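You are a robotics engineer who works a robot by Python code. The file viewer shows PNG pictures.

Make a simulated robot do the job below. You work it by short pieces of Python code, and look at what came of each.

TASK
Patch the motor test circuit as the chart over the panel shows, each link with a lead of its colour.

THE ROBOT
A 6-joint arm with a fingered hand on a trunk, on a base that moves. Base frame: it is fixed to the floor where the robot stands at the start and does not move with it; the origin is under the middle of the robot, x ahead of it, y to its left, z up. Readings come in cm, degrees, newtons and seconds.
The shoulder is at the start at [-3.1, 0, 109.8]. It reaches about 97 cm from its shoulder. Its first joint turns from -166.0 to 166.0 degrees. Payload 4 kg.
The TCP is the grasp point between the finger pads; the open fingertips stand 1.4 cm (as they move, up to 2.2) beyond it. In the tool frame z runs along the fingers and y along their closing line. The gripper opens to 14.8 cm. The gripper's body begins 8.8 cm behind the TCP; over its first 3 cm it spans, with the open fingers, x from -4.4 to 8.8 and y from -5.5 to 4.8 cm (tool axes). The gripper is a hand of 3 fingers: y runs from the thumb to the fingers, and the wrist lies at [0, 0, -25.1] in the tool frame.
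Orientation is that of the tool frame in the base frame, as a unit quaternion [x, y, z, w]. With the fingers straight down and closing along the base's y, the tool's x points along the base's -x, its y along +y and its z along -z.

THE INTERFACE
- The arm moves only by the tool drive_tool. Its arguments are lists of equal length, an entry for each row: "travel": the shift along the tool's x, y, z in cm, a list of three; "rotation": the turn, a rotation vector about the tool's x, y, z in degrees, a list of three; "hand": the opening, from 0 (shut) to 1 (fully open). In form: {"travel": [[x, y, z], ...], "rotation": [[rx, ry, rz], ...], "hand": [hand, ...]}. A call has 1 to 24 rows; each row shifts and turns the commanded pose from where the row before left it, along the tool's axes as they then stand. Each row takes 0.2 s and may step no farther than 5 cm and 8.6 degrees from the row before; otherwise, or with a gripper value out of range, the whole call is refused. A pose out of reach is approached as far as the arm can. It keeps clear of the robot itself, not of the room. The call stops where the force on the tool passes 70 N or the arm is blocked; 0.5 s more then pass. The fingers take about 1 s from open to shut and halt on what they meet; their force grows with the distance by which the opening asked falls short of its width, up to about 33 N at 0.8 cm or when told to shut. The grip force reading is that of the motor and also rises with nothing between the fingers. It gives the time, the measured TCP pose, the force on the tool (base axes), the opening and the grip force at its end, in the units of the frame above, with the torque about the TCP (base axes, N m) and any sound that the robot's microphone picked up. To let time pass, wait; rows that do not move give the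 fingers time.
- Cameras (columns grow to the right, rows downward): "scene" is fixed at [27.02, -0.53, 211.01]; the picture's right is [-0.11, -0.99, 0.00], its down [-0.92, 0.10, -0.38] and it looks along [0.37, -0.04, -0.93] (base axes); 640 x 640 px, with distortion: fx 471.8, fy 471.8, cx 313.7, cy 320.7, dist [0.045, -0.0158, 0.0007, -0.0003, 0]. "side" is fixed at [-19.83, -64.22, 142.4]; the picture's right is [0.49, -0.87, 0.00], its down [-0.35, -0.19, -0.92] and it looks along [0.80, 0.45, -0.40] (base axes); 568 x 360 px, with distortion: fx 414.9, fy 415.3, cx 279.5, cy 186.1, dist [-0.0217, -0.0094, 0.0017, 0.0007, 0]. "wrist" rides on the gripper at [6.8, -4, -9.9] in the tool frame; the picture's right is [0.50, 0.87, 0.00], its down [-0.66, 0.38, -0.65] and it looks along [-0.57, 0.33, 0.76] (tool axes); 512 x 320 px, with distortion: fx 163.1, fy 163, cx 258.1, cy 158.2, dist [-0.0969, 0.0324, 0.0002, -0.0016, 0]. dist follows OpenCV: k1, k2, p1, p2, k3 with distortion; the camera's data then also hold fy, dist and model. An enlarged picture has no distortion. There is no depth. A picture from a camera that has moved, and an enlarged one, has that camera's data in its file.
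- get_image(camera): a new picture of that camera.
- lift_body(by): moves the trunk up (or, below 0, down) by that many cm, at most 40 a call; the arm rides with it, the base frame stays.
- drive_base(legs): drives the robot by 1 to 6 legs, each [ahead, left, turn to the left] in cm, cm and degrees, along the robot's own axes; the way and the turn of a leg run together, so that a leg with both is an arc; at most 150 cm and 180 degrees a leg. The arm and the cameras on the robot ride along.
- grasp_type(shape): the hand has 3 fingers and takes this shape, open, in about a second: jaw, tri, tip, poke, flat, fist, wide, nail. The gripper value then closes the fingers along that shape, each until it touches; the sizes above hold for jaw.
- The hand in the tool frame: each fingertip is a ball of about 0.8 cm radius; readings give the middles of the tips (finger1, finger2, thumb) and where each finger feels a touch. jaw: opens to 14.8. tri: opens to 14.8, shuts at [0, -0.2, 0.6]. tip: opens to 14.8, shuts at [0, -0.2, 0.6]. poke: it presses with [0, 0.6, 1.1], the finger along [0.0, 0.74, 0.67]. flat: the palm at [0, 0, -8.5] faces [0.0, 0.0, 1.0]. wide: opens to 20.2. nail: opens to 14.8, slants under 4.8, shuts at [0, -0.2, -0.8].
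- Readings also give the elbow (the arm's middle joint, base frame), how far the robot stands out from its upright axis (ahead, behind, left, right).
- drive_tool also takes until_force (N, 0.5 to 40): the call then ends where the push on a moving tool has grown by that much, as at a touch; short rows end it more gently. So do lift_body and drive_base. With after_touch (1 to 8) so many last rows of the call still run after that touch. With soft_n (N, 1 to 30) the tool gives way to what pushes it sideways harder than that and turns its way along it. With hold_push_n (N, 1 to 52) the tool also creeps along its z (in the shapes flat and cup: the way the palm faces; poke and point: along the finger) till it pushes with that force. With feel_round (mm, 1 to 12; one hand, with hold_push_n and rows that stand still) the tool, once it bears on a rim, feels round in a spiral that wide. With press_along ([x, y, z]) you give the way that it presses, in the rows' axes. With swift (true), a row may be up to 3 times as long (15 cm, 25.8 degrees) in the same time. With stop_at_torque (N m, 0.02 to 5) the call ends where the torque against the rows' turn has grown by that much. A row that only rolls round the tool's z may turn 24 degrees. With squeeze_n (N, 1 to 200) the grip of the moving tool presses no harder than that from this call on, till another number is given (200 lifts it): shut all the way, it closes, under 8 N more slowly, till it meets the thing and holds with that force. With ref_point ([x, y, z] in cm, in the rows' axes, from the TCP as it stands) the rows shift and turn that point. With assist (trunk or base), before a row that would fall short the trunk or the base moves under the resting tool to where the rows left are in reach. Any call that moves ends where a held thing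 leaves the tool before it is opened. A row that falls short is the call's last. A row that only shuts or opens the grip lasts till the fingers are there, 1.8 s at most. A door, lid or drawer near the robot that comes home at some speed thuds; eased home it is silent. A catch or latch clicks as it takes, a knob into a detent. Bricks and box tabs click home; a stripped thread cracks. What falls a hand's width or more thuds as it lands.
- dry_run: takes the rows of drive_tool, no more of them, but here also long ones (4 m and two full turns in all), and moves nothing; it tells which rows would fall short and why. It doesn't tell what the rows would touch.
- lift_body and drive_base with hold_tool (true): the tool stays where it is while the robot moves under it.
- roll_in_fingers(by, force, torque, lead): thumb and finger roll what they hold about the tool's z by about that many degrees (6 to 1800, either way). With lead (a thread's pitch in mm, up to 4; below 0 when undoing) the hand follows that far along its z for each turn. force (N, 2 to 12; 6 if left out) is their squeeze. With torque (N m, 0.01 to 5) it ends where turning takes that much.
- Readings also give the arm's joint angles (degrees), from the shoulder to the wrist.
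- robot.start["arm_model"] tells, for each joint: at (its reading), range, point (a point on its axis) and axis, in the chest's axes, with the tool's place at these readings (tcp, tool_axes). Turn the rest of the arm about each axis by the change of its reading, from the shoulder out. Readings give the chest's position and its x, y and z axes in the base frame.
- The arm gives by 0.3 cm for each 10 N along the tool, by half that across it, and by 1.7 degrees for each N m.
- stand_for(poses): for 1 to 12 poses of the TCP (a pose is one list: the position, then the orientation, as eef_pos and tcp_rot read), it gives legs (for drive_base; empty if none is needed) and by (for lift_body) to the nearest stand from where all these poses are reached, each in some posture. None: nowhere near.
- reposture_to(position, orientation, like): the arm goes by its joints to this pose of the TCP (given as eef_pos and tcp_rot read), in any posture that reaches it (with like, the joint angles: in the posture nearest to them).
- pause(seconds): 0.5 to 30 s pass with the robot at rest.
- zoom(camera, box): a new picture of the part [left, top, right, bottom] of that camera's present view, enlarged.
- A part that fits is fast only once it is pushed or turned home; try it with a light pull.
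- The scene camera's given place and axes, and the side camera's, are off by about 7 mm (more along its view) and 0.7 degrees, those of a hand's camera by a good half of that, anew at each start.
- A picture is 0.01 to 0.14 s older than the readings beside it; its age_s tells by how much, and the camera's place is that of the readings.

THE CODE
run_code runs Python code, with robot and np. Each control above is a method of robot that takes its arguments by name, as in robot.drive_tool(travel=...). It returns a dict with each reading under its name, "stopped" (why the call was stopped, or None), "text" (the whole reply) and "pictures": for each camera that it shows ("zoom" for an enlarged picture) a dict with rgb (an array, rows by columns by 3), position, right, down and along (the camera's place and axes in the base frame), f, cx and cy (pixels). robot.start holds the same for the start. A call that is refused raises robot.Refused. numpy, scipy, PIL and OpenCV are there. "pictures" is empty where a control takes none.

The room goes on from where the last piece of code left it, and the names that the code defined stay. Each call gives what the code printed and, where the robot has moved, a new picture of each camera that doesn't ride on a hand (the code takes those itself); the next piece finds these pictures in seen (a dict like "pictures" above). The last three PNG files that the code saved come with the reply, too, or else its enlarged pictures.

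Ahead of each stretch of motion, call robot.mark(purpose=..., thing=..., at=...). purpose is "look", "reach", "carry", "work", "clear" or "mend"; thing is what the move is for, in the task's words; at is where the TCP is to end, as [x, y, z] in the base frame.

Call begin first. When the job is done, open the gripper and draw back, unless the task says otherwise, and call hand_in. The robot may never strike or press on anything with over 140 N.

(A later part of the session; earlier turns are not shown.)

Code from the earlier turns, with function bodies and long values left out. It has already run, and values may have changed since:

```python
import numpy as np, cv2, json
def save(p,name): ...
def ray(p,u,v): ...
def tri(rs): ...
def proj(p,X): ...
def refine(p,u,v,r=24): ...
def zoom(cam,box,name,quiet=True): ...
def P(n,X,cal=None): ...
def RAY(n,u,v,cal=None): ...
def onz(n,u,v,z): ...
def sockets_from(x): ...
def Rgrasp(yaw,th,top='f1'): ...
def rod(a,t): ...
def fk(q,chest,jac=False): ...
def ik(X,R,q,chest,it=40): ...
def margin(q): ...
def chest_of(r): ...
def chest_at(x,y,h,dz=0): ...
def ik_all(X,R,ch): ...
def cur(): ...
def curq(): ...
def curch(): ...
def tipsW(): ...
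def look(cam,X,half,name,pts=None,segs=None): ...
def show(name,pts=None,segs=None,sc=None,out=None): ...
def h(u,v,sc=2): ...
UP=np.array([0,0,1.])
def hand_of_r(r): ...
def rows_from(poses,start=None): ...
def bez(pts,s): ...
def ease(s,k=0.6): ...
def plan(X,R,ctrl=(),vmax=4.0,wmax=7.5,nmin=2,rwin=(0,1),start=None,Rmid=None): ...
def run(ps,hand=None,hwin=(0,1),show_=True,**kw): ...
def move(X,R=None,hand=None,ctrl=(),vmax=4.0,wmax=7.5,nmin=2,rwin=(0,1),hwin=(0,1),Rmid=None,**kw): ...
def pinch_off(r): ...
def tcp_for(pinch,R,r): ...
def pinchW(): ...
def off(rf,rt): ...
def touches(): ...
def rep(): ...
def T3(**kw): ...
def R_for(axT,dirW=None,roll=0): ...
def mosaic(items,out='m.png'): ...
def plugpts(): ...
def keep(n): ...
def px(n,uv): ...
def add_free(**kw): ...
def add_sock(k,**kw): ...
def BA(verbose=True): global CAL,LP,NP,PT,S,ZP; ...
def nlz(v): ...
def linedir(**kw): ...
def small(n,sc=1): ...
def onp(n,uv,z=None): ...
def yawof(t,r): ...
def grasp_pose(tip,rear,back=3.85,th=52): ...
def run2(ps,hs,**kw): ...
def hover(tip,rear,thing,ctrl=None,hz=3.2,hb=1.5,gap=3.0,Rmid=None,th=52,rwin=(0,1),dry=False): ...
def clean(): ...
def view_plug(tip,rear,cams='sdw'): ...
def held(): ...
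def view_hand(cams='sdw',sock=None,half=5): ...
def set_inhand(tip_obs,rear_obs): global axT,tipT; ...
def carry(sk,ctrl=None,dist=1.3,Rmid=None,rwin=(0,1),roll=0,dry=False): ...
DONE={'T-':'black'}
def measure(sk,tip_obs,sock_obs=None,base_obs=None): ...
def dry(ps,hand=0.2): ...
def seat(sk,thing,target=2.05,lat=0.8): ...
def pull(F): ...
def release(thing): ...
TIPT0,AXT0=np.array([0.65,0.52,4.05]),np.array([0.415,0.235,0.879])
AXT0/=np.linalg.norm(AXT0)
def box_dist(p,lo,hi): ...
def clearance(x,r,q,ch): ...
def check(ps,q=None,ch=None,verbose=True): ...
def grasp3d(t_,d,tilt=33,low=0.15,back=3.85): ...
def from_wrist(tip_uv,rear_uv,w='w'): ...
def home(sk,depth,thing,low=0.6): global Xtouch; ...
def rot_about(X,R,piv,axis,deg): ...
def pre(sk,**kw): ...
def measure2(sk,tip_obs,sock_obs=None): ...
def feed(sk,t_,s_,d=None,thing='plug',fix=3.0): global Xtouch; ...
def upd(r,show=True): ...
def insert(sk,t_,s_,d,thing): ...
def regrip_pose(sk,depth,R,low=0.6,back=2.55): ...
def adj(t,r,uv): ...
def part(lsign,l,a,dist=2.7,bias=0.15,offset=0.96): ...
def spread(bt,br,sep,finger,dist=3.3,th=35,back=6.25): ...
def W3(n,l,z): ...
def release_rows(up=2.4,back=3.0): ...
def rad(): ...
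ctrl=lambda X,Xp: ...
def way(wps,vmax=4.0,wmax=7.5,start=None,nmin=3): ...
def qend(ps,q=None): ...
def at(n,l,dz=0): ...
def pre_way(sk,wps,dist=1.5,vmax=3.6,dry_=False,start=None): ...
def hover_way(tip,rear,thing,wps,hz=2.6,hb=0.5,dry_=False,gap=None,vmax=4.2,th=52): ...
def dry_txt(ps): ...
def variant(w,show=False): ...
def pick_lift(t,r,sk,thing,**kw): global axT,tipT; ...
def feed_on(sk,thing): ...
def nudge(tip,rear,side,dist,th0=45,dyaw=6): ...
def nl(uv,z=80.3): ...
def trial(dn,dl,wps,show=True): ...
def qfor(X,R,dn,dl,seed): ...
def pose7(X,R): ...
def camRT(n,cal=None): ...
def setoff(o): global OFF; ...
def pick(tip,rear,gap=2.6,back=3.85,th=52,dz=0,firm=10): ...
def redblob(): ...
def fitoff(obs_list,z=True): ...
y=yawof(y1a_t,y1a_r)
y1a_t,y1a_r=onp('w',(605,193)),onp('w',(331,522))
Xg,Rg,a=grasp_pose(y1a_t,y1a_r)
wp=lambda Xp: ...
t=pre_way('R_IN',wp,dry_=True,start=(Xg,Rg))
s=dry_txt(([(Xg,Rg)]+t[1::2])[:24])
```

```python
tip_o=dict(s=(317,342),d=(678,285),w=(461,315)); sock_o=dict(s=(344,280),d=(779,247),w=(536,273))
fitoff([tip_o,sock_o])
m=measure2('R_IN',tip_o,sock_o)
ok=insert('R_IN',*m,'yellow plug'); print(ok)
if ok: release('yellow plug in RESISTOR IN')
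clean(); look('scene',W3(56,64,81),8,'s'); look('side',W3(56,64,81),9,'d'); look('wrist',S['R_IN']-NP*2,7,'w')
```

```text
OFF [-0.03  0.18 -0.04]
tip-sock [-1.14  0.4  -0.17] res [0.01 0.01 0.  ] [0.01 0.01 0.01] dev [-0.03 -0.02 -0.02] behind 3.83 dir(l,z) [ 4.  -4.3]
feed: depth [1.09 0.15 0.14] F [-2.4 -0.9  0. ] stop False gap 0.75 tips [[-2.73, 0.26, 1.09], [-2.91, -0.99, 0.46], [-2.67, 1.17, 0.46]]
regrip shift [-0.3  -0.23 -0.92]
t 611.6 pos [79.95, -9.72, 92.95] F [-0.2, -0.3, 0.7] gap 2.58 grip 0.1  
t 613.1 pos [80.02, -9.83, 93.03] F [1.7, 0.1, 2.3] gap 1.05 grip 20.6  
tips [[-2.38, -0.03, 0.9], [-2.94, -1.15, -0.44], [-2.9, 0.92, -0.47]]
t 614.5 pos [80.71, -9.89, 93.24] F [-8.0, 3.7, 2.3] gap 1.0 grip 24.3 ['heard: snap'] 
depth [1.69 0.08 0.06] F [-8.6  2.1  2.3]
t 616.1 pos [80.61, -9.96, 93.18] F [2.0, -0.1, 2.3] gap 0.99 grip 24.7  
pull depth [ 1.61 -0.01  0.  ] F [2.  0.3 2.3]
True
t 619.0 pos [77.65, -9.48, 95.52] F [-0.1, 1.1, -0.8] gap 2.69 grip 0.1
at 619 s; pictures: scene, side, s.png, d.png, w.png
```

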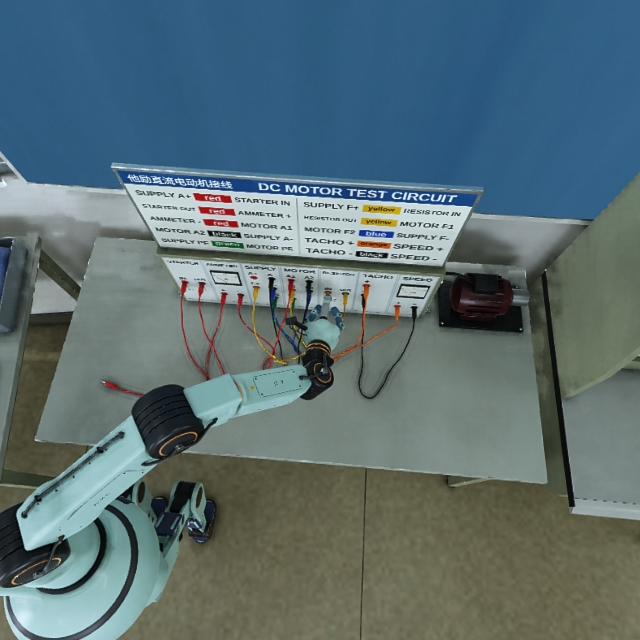

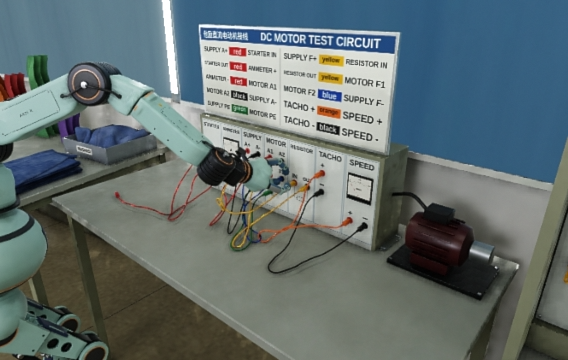

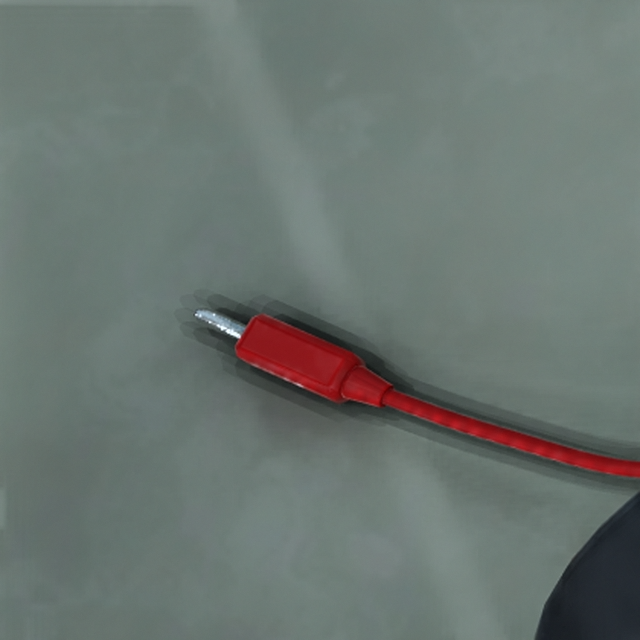

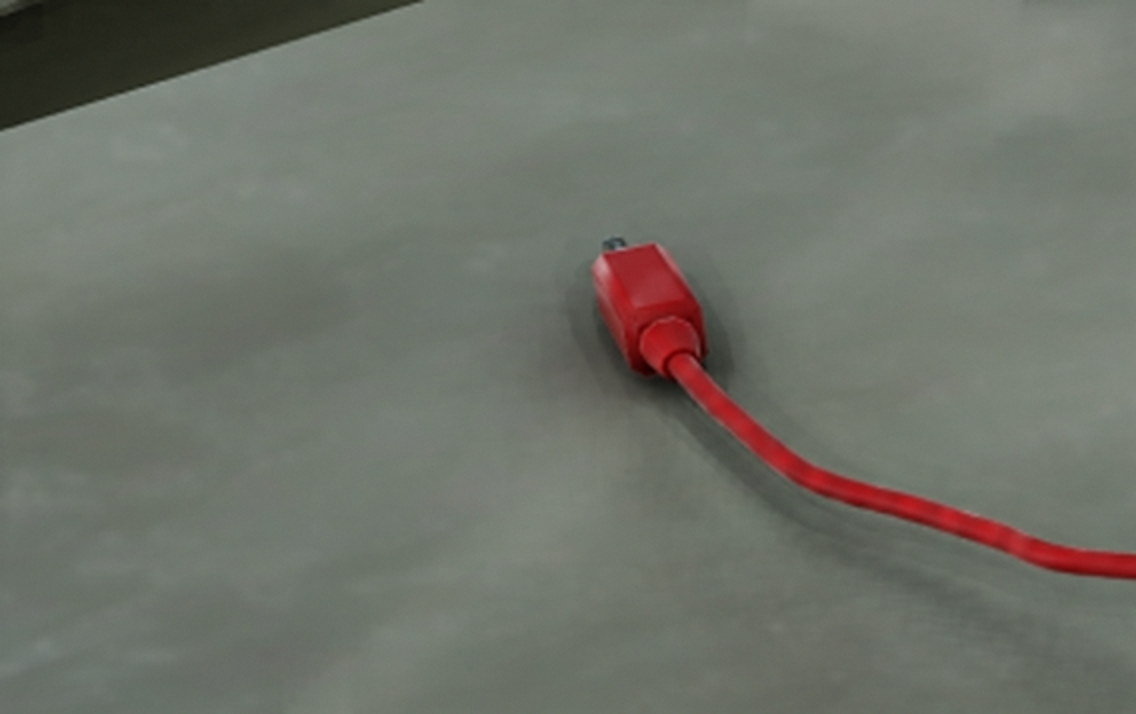

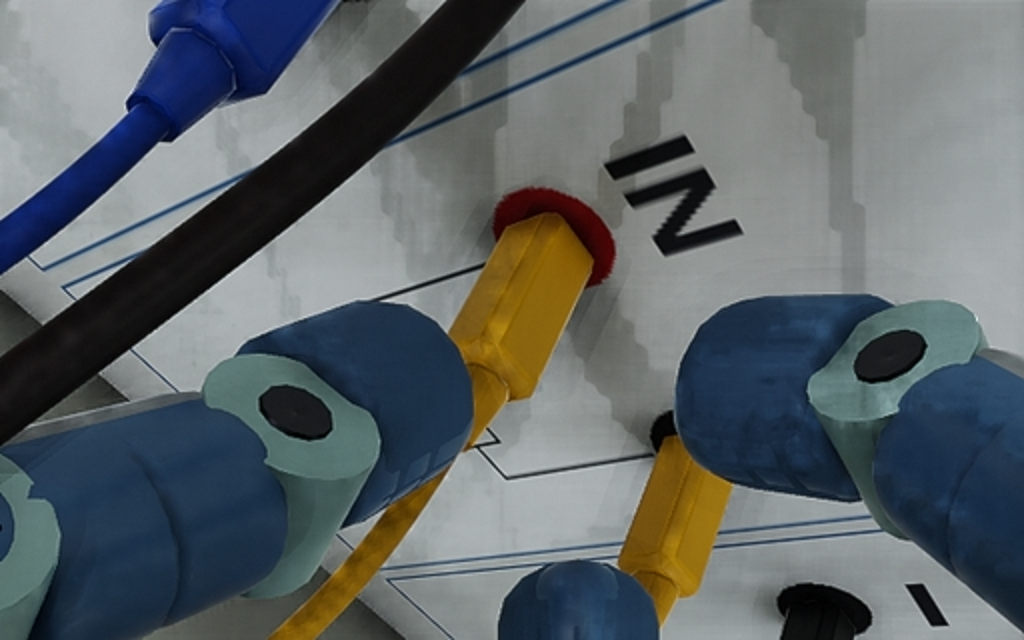

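```python
r1b_t=onp('s',(196,315)); r1b_r,e=T3(s=(386,398),d=(681,364)); print(nlz(r1b_t).round(2),nlz(r1b_r).round(2),np.round(e,2),np.linalg.norm(r1b_t-r1b_r),yawof(r1b_t,r1b_r))
r1b_r[2]=ZP; y=yawof(r1b_t,r1b_r)
wp=lambda Xg,a:[(W3(73.5,5,100.5),Rgrasp(-11,57)),(W3(68,18,104),Rgrasp(5,56)),(W3(61,48,99),Rgrasp(45,54)),(Xg+UP*7-a*1.5,Rgrasp(y-2,52))]
t=hover_way(r1b_t,r1b_r,'last red plug',wp,dry_=True); s=dry_txt(t[:24]); print(s)
if s.startswith('every') and check(t):
    hover_way(r1b_t,r1b_r,'last red plug',wp); clean(); view_plug(r1b_t,r1b_r,'w')
```

```text
[56.79 67.35 80.73] [55.1  62.11 80.73] [0.01 0.01] 5.505550543971934 60.87552542695823
plan: n 25 err 0.0 margin 11 maxstep 10 min|J6| 49 q [ 25.  36. 133. -97. -56.  63.] clear (np.float64(6.3), 'table:2', 24)
every row is in reach
plan: n 25 err 0.0 margin 11 maxstep 10 min|J6| 49 q [ 25.  36. 133. -97. -56.  63.] clear (np.float64(6.3), 'table:2', 24)
plan: n 25 err 0.0 margin 11 maxstep 10 min|J6| 49 q [ 25.  36. 133. -97. -56.  63.] clear (np.float64(6.3), 'table:2', 24)
t 625.0 pos [66.94, 51.19, 84.54] F [-0.3, 0.3, 0.0] gap 2.7 grip 0.1  
[2.2, 2.16, 2.27]
at 625 s; pictures: scene, side, w.png
```

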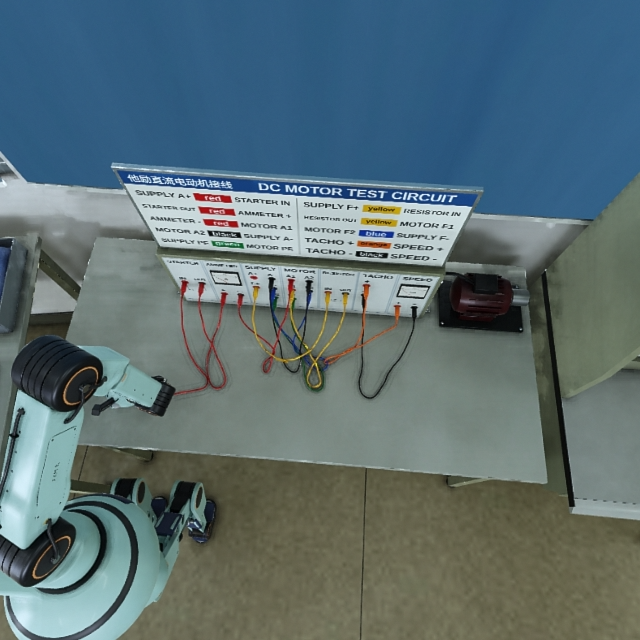

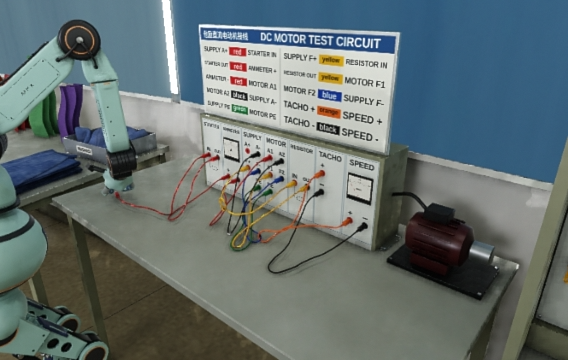

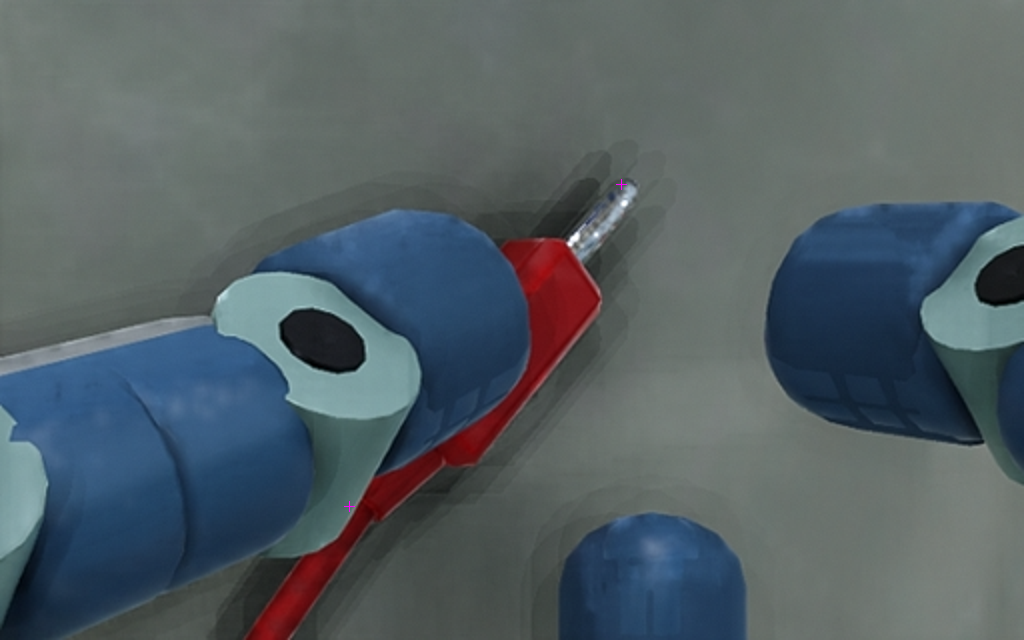

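```python
d_=onp('w',(633,181))-r1b_t; print(d_.round(2)); r1b_t=r1b_t+d_*0.8; r1b_r=r1b_r+d_*0.7
Xg,Rg,a=grasp_pose(r1b_t,r1b_r)
wp=lambda Xp:[(Xg+UP*4,Rg),(W3(61,56,98),Rgrasp(45,54)),(W3(68,36,106),Rgrasp(12,58)),(Xp-NP*5.5+UP*2.5+LP*1.2,Rgrasp(-9,57)),(Xp-NP*2.2+UP*0.5,None)]
tipT,axT=TIPT0.copy(),AXT0.copy()
t=pre_way('SA+',wp,dry_=True,start=(Xg,Rg)); s=dry_txt(([(Xg,Rg)]+t[1::2])[:24]); print(s)
if s.startswith('every') and check(t) and pick_lift(r1b_t,r1b_r,'SA+','last red plug',firm=17,gap=2.7):
    pre_way('SA+',wp); clean(); view_hand('sdw',sock='SA+')
```

```text
[0.18 0.11 0.  ]
plan: n 22 err 0.0 margin 11 maxstep 8 min|J6| 43 q [ 43.  31. 105. -66. -43. 102.] clear (np.float64(4.4), 'table:2', 0)
every row is in reach
plan: n 22 err 0.0 margin 11 maxstep 8 min|J6| 43 q [ 43.  31. 105. -66. -43. 102.] clear (np.float64(4.4), 'table:2', 0)
t 626.2 pos [66.83, 51.82, 82.23] F [0.1, 0.8, -0.6] gap 2.7 grip 0.0  
t 627.9 pos [67.18, 51.65, 81.65] F [0.2, 1.4, 5.9] gap 1.09 grip 2.9  
tipsW [[67.57, 52.15, 81.85], [68.42, 51.1, 80.81], [66.27, 52.16, 80.83]]
touchW [[67.76, 52.53, 81.14], [67.86, 51.29, 80.67], [66.71, 52.3, 80.27]]
t 628.5 pos [67.2, 51.66, 81.66] F [0.3, 0.9, 5.6] gap 1.02 grip 16.7  
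tipsW [[67.59, 52.16, 81.86], [68.29, 51.13, 80.96], [66.36, 52.14, 80.94]]
touchW [[67.79, 52.74, 81.17], [67.83, 51.4, 80.98], [66.86, 52.01, 80.97]]
err [-0.02 -0.15 -0.02]
picked True [-0.9  -0.92]
plan: n 22 err 0.0 margin 11 maxstep 8 min|J6| 43 q [ 43.  31. 105. -66. -43. 102.] clear (np.float64(4.3), 'table:2', 0)
t 633.3 pos [81.69, 10.42, 99.67] F [-0.4, 0.2, -0.7] gap 0.99 grip 12.2  
gap 0.99 grip 12.2
at 633 s; pictures: scene, side, s.png, d.png, w.png
```

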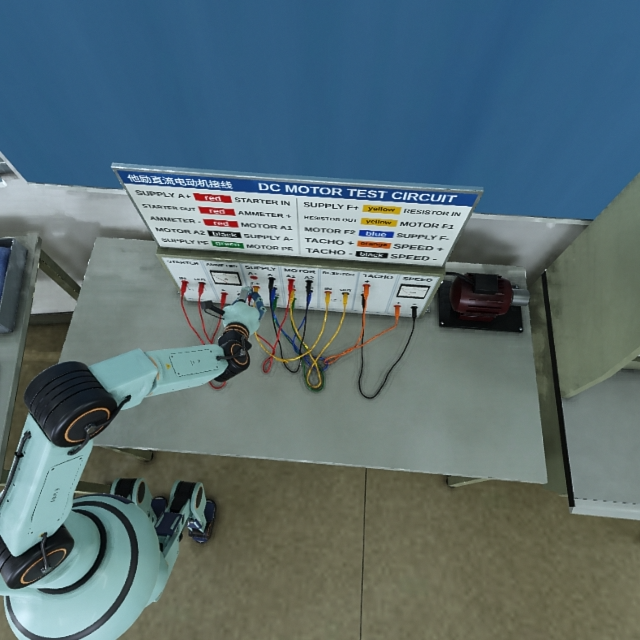

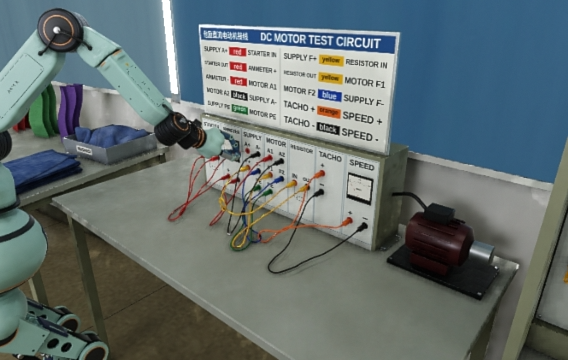

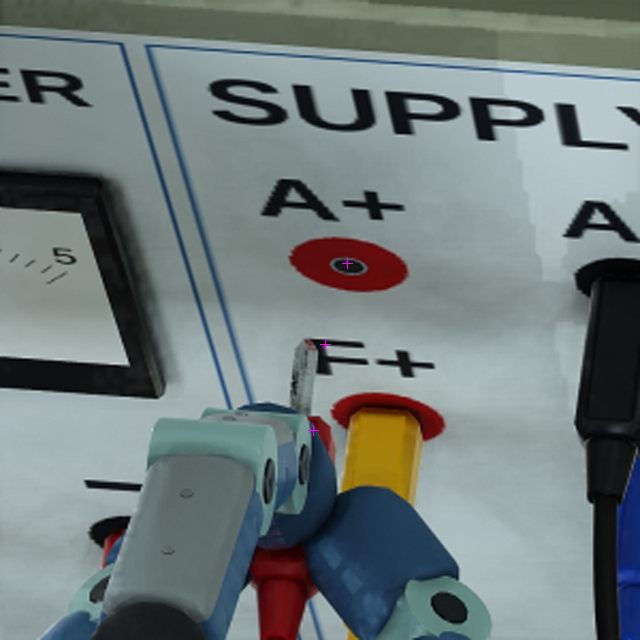

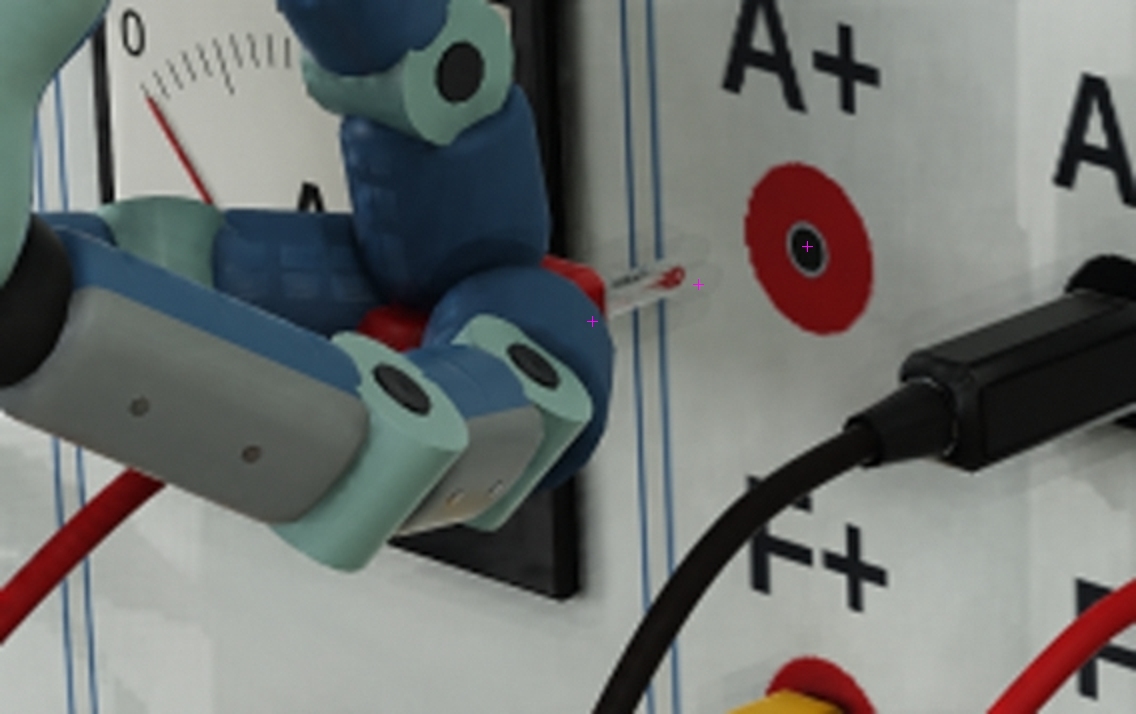

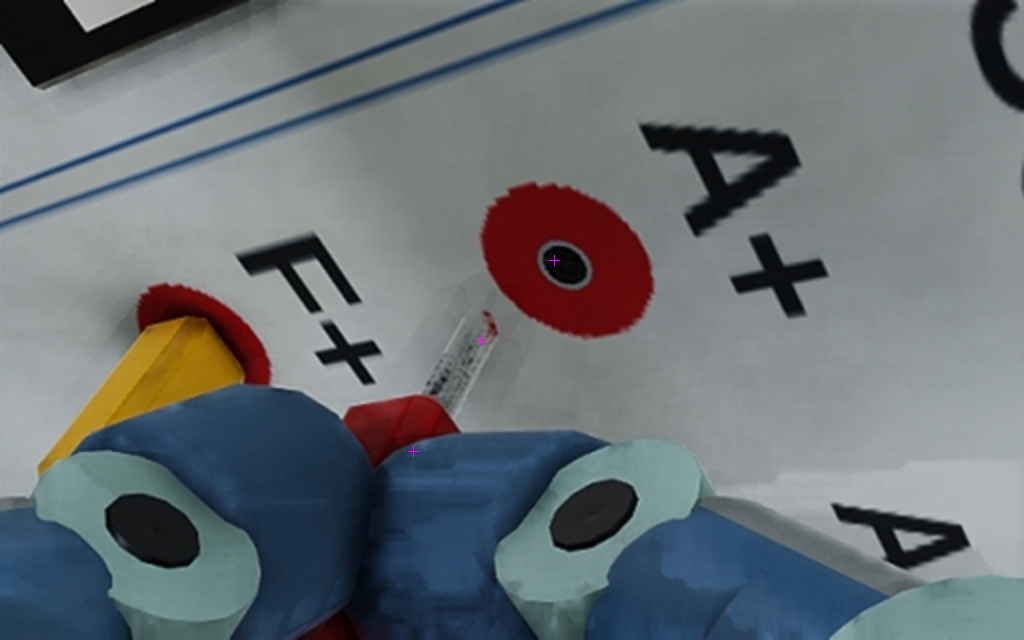

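```python
tip_o=dict(s=(308,338),d=(686,272),w=(488,312)); sock_o=dict(s=(349,266),d=(807,249),w=(565,265))
fitoff([tip_o,sock_o])
m=measure2('SA+',tip_o,sock_o)
ok=insert('SA+',*m,'red plug'); print(ok)
if ok:
    ps,hs=release_rows(); t=way([(ps[-1][0]-NP*4+UP*3.5+LP*0.5,ps[-1][1]),(W3(64,42,112),Rgrasp(15,58))],start=ps[-1],vmax=4.0)
    assert check(ps+t)
    robot.mark(purpose='clear',thing='red plug in SUPPLY A+',at=t[-1][0].tolist())
    r=run2(ps+t,hs+[2.7/14.8]*2+list(np.linspace(2.7/14.8,0.8,len(t)-1)[1:]),squeeze_n=200)
clean(); look('scene',W3(80,30,92),22,'s'); look('scene',W3(80,-2,92),22,'s2'); look('side',W3(78,12,92),34,'d')
```

```text
OFF [0.02 0.12 0.06]
tip-sock [-1.37  0.51 -0.03] res [0.01 0.01 0.  ] [0. 0. 0.] dev [-0.04 -0.03 -0.01] behind 3.97 dir(l,z) [2.4 0.4]
feed: depth [1.33 0.03 0.08] F [-4.3  1.3  1.4] stop False gap 1.0 tips [[-2.37, -0.1, 1.15], [-2.69, -1.29, 0.31], [-2.79, 0.86, 0.37]]
regrip shift [-0.3   0.09 -0.89]
t 637.9 pos [84.06, 9.56, 98.92] F [-0.3, 0.4, -0.7] gap 2.48 grip 0.1  
t 639.4 pos [84.09, 9.59, 99.03] F [-0.6, -0.1, 3.6] gap 0.83 grip 23.2  
tips [[-2.07, 0.04, 0.9], [-2.74, -1.12, -0.42], [-2.8, 0.99, -0.44]]
t 640.8 pos [84.8, 9.47, 99.16] F [-6.3, 1.2, 3.1] gap 0.83 grip 24.0 ['heard: snap'] 
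depth [ 1.89  0.02 -0.02] F [-6.4 -0.   3.1]
t 642.3 pos [84.79, 9.45, 99.21] F [4.1, -0.6, 3.9] gap 0.84 grip 24.0  
pull depth [ 1.88 -0.    0.03] F [4.1 0.2 3.9]
True
plan: n 15 err 0.0 margin 22 maxstep 8 min|J6| 41 q [  49.    3.  125. -100.  -62.  115.] clear (np.float64(4.9), 'SA+:2', 0)
t 647.3 pos [70.88, 28.67, 112.08] F [-0.1, -0.1, -0.3] gap 11.5 grip 0.0
at 647 s; pictures: scene, side, s.png, s2.png, d.png
```

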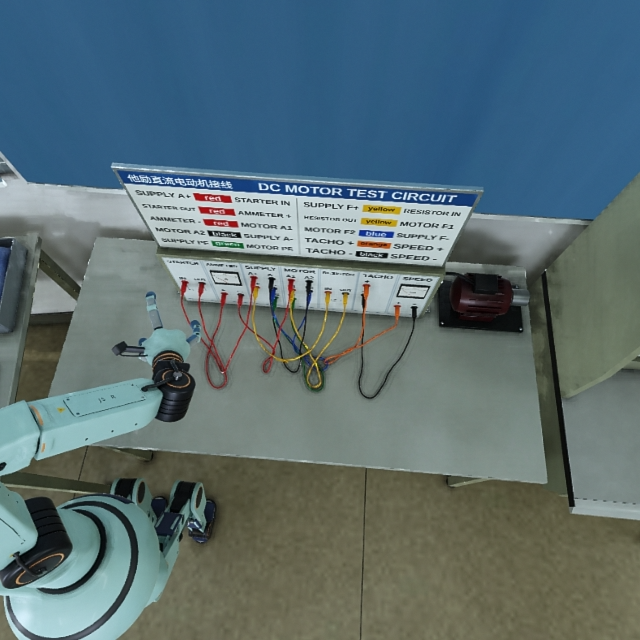

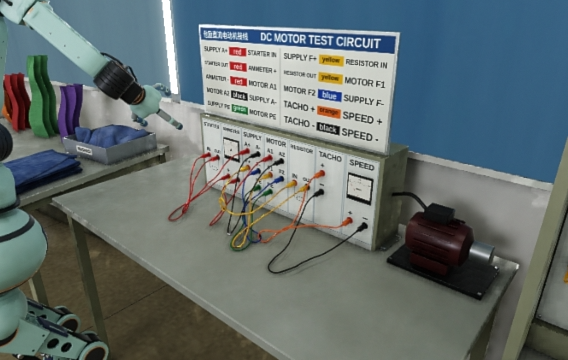

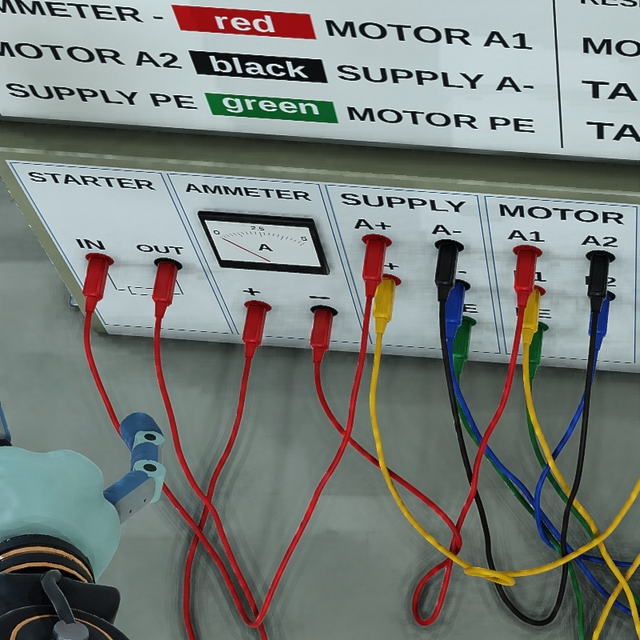

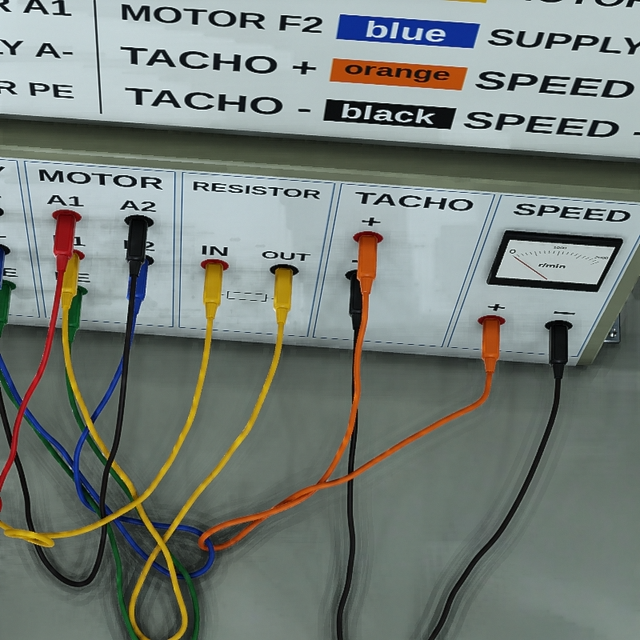

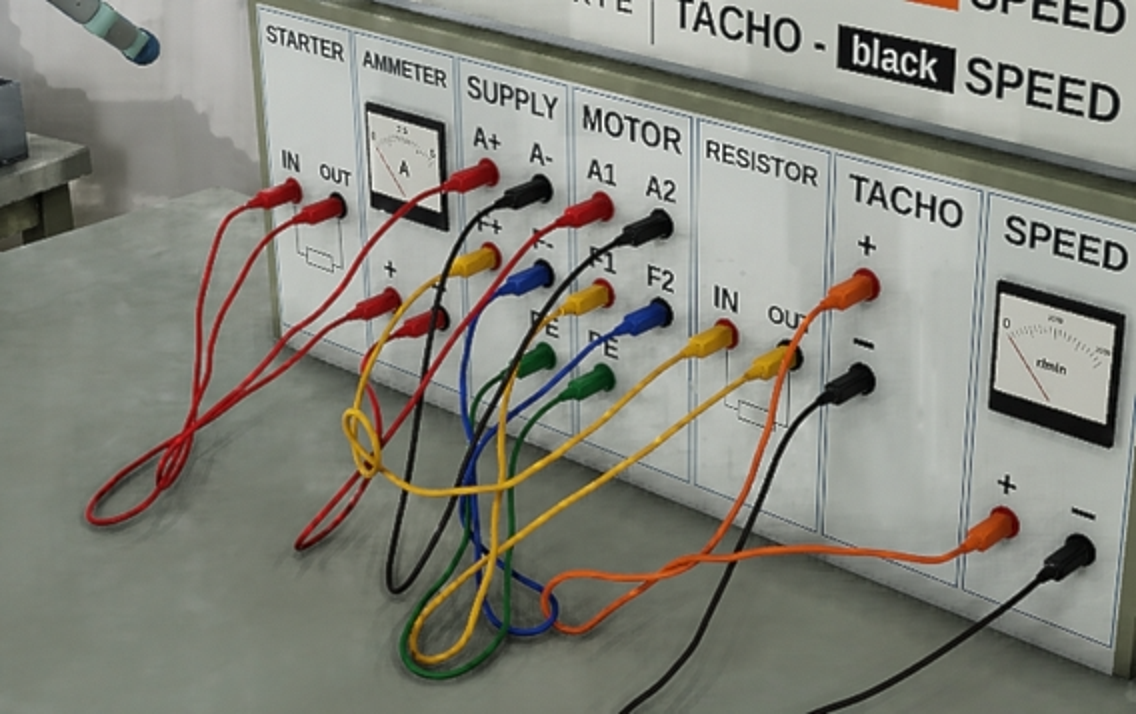

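```python
setoff(np.zeros(3)); clean()
zoom('side',[190,15,410,135],'d'); show('d')
rear=[S[k]-NP*4.0 for k in S if k in DONE]; print(len(DONE),sorted(DONE))
look('side',W3(81,28,93),17,'d2',rear); look('side',W3(81,-2,93),19,'d3',rear)
```

```text
20 ['AM+', 'AM-', 'MA1', 'MA2', 'MF1', 'MF2', 'MPE', 'R_IN', 'R_OUT', 'SA+', 'SA-', 'SF+', 'SF-', 'SP+', 'SP-', 'SPE', 'ST_IN', 'ST_OUT', 'T+', 'T-']
at 647 s; pictures: d.png, d2.png, d3.png
```

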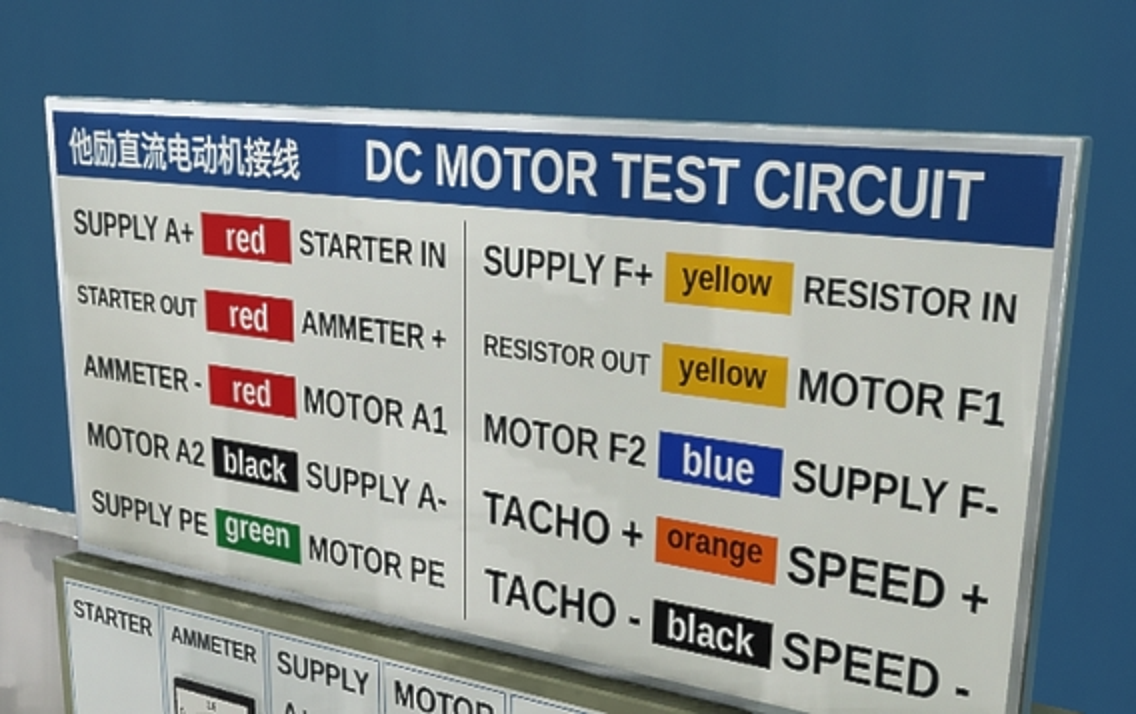

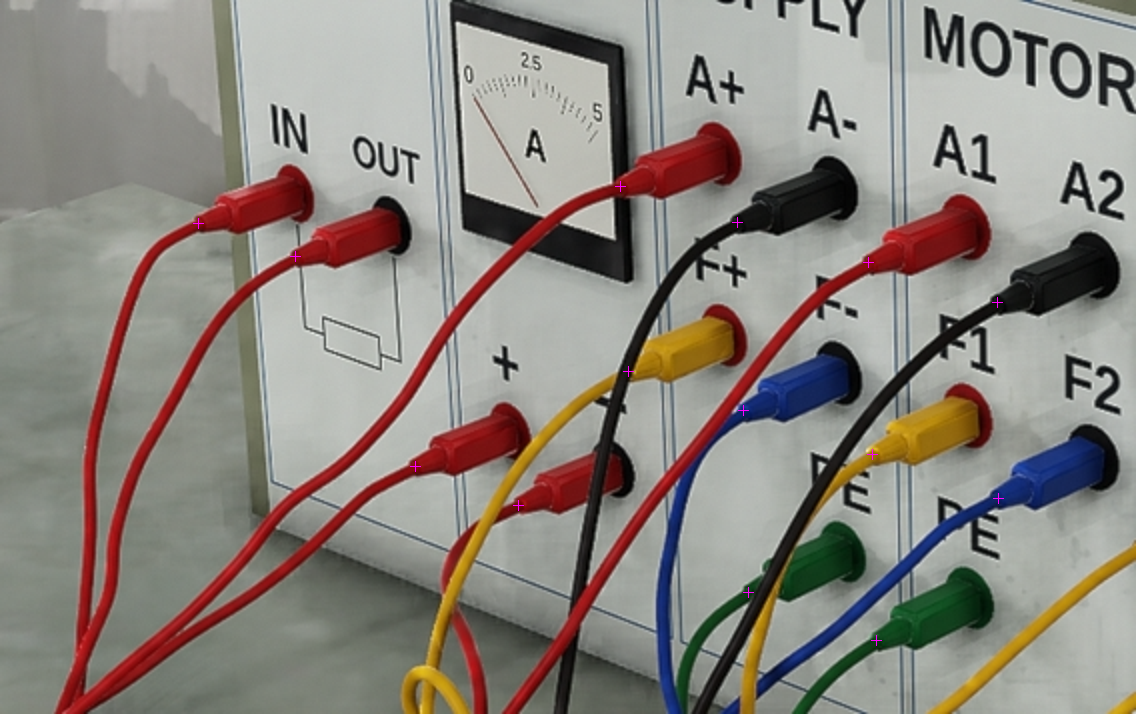

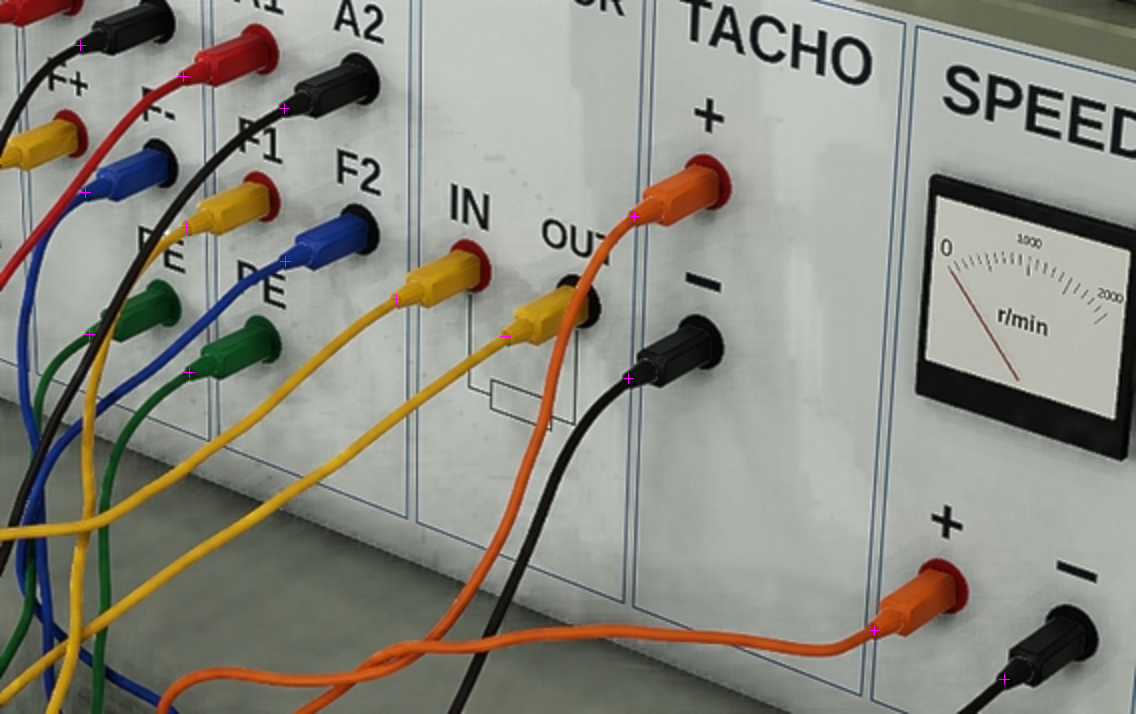

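Request:
hand_in()

```text
Handed in.
```

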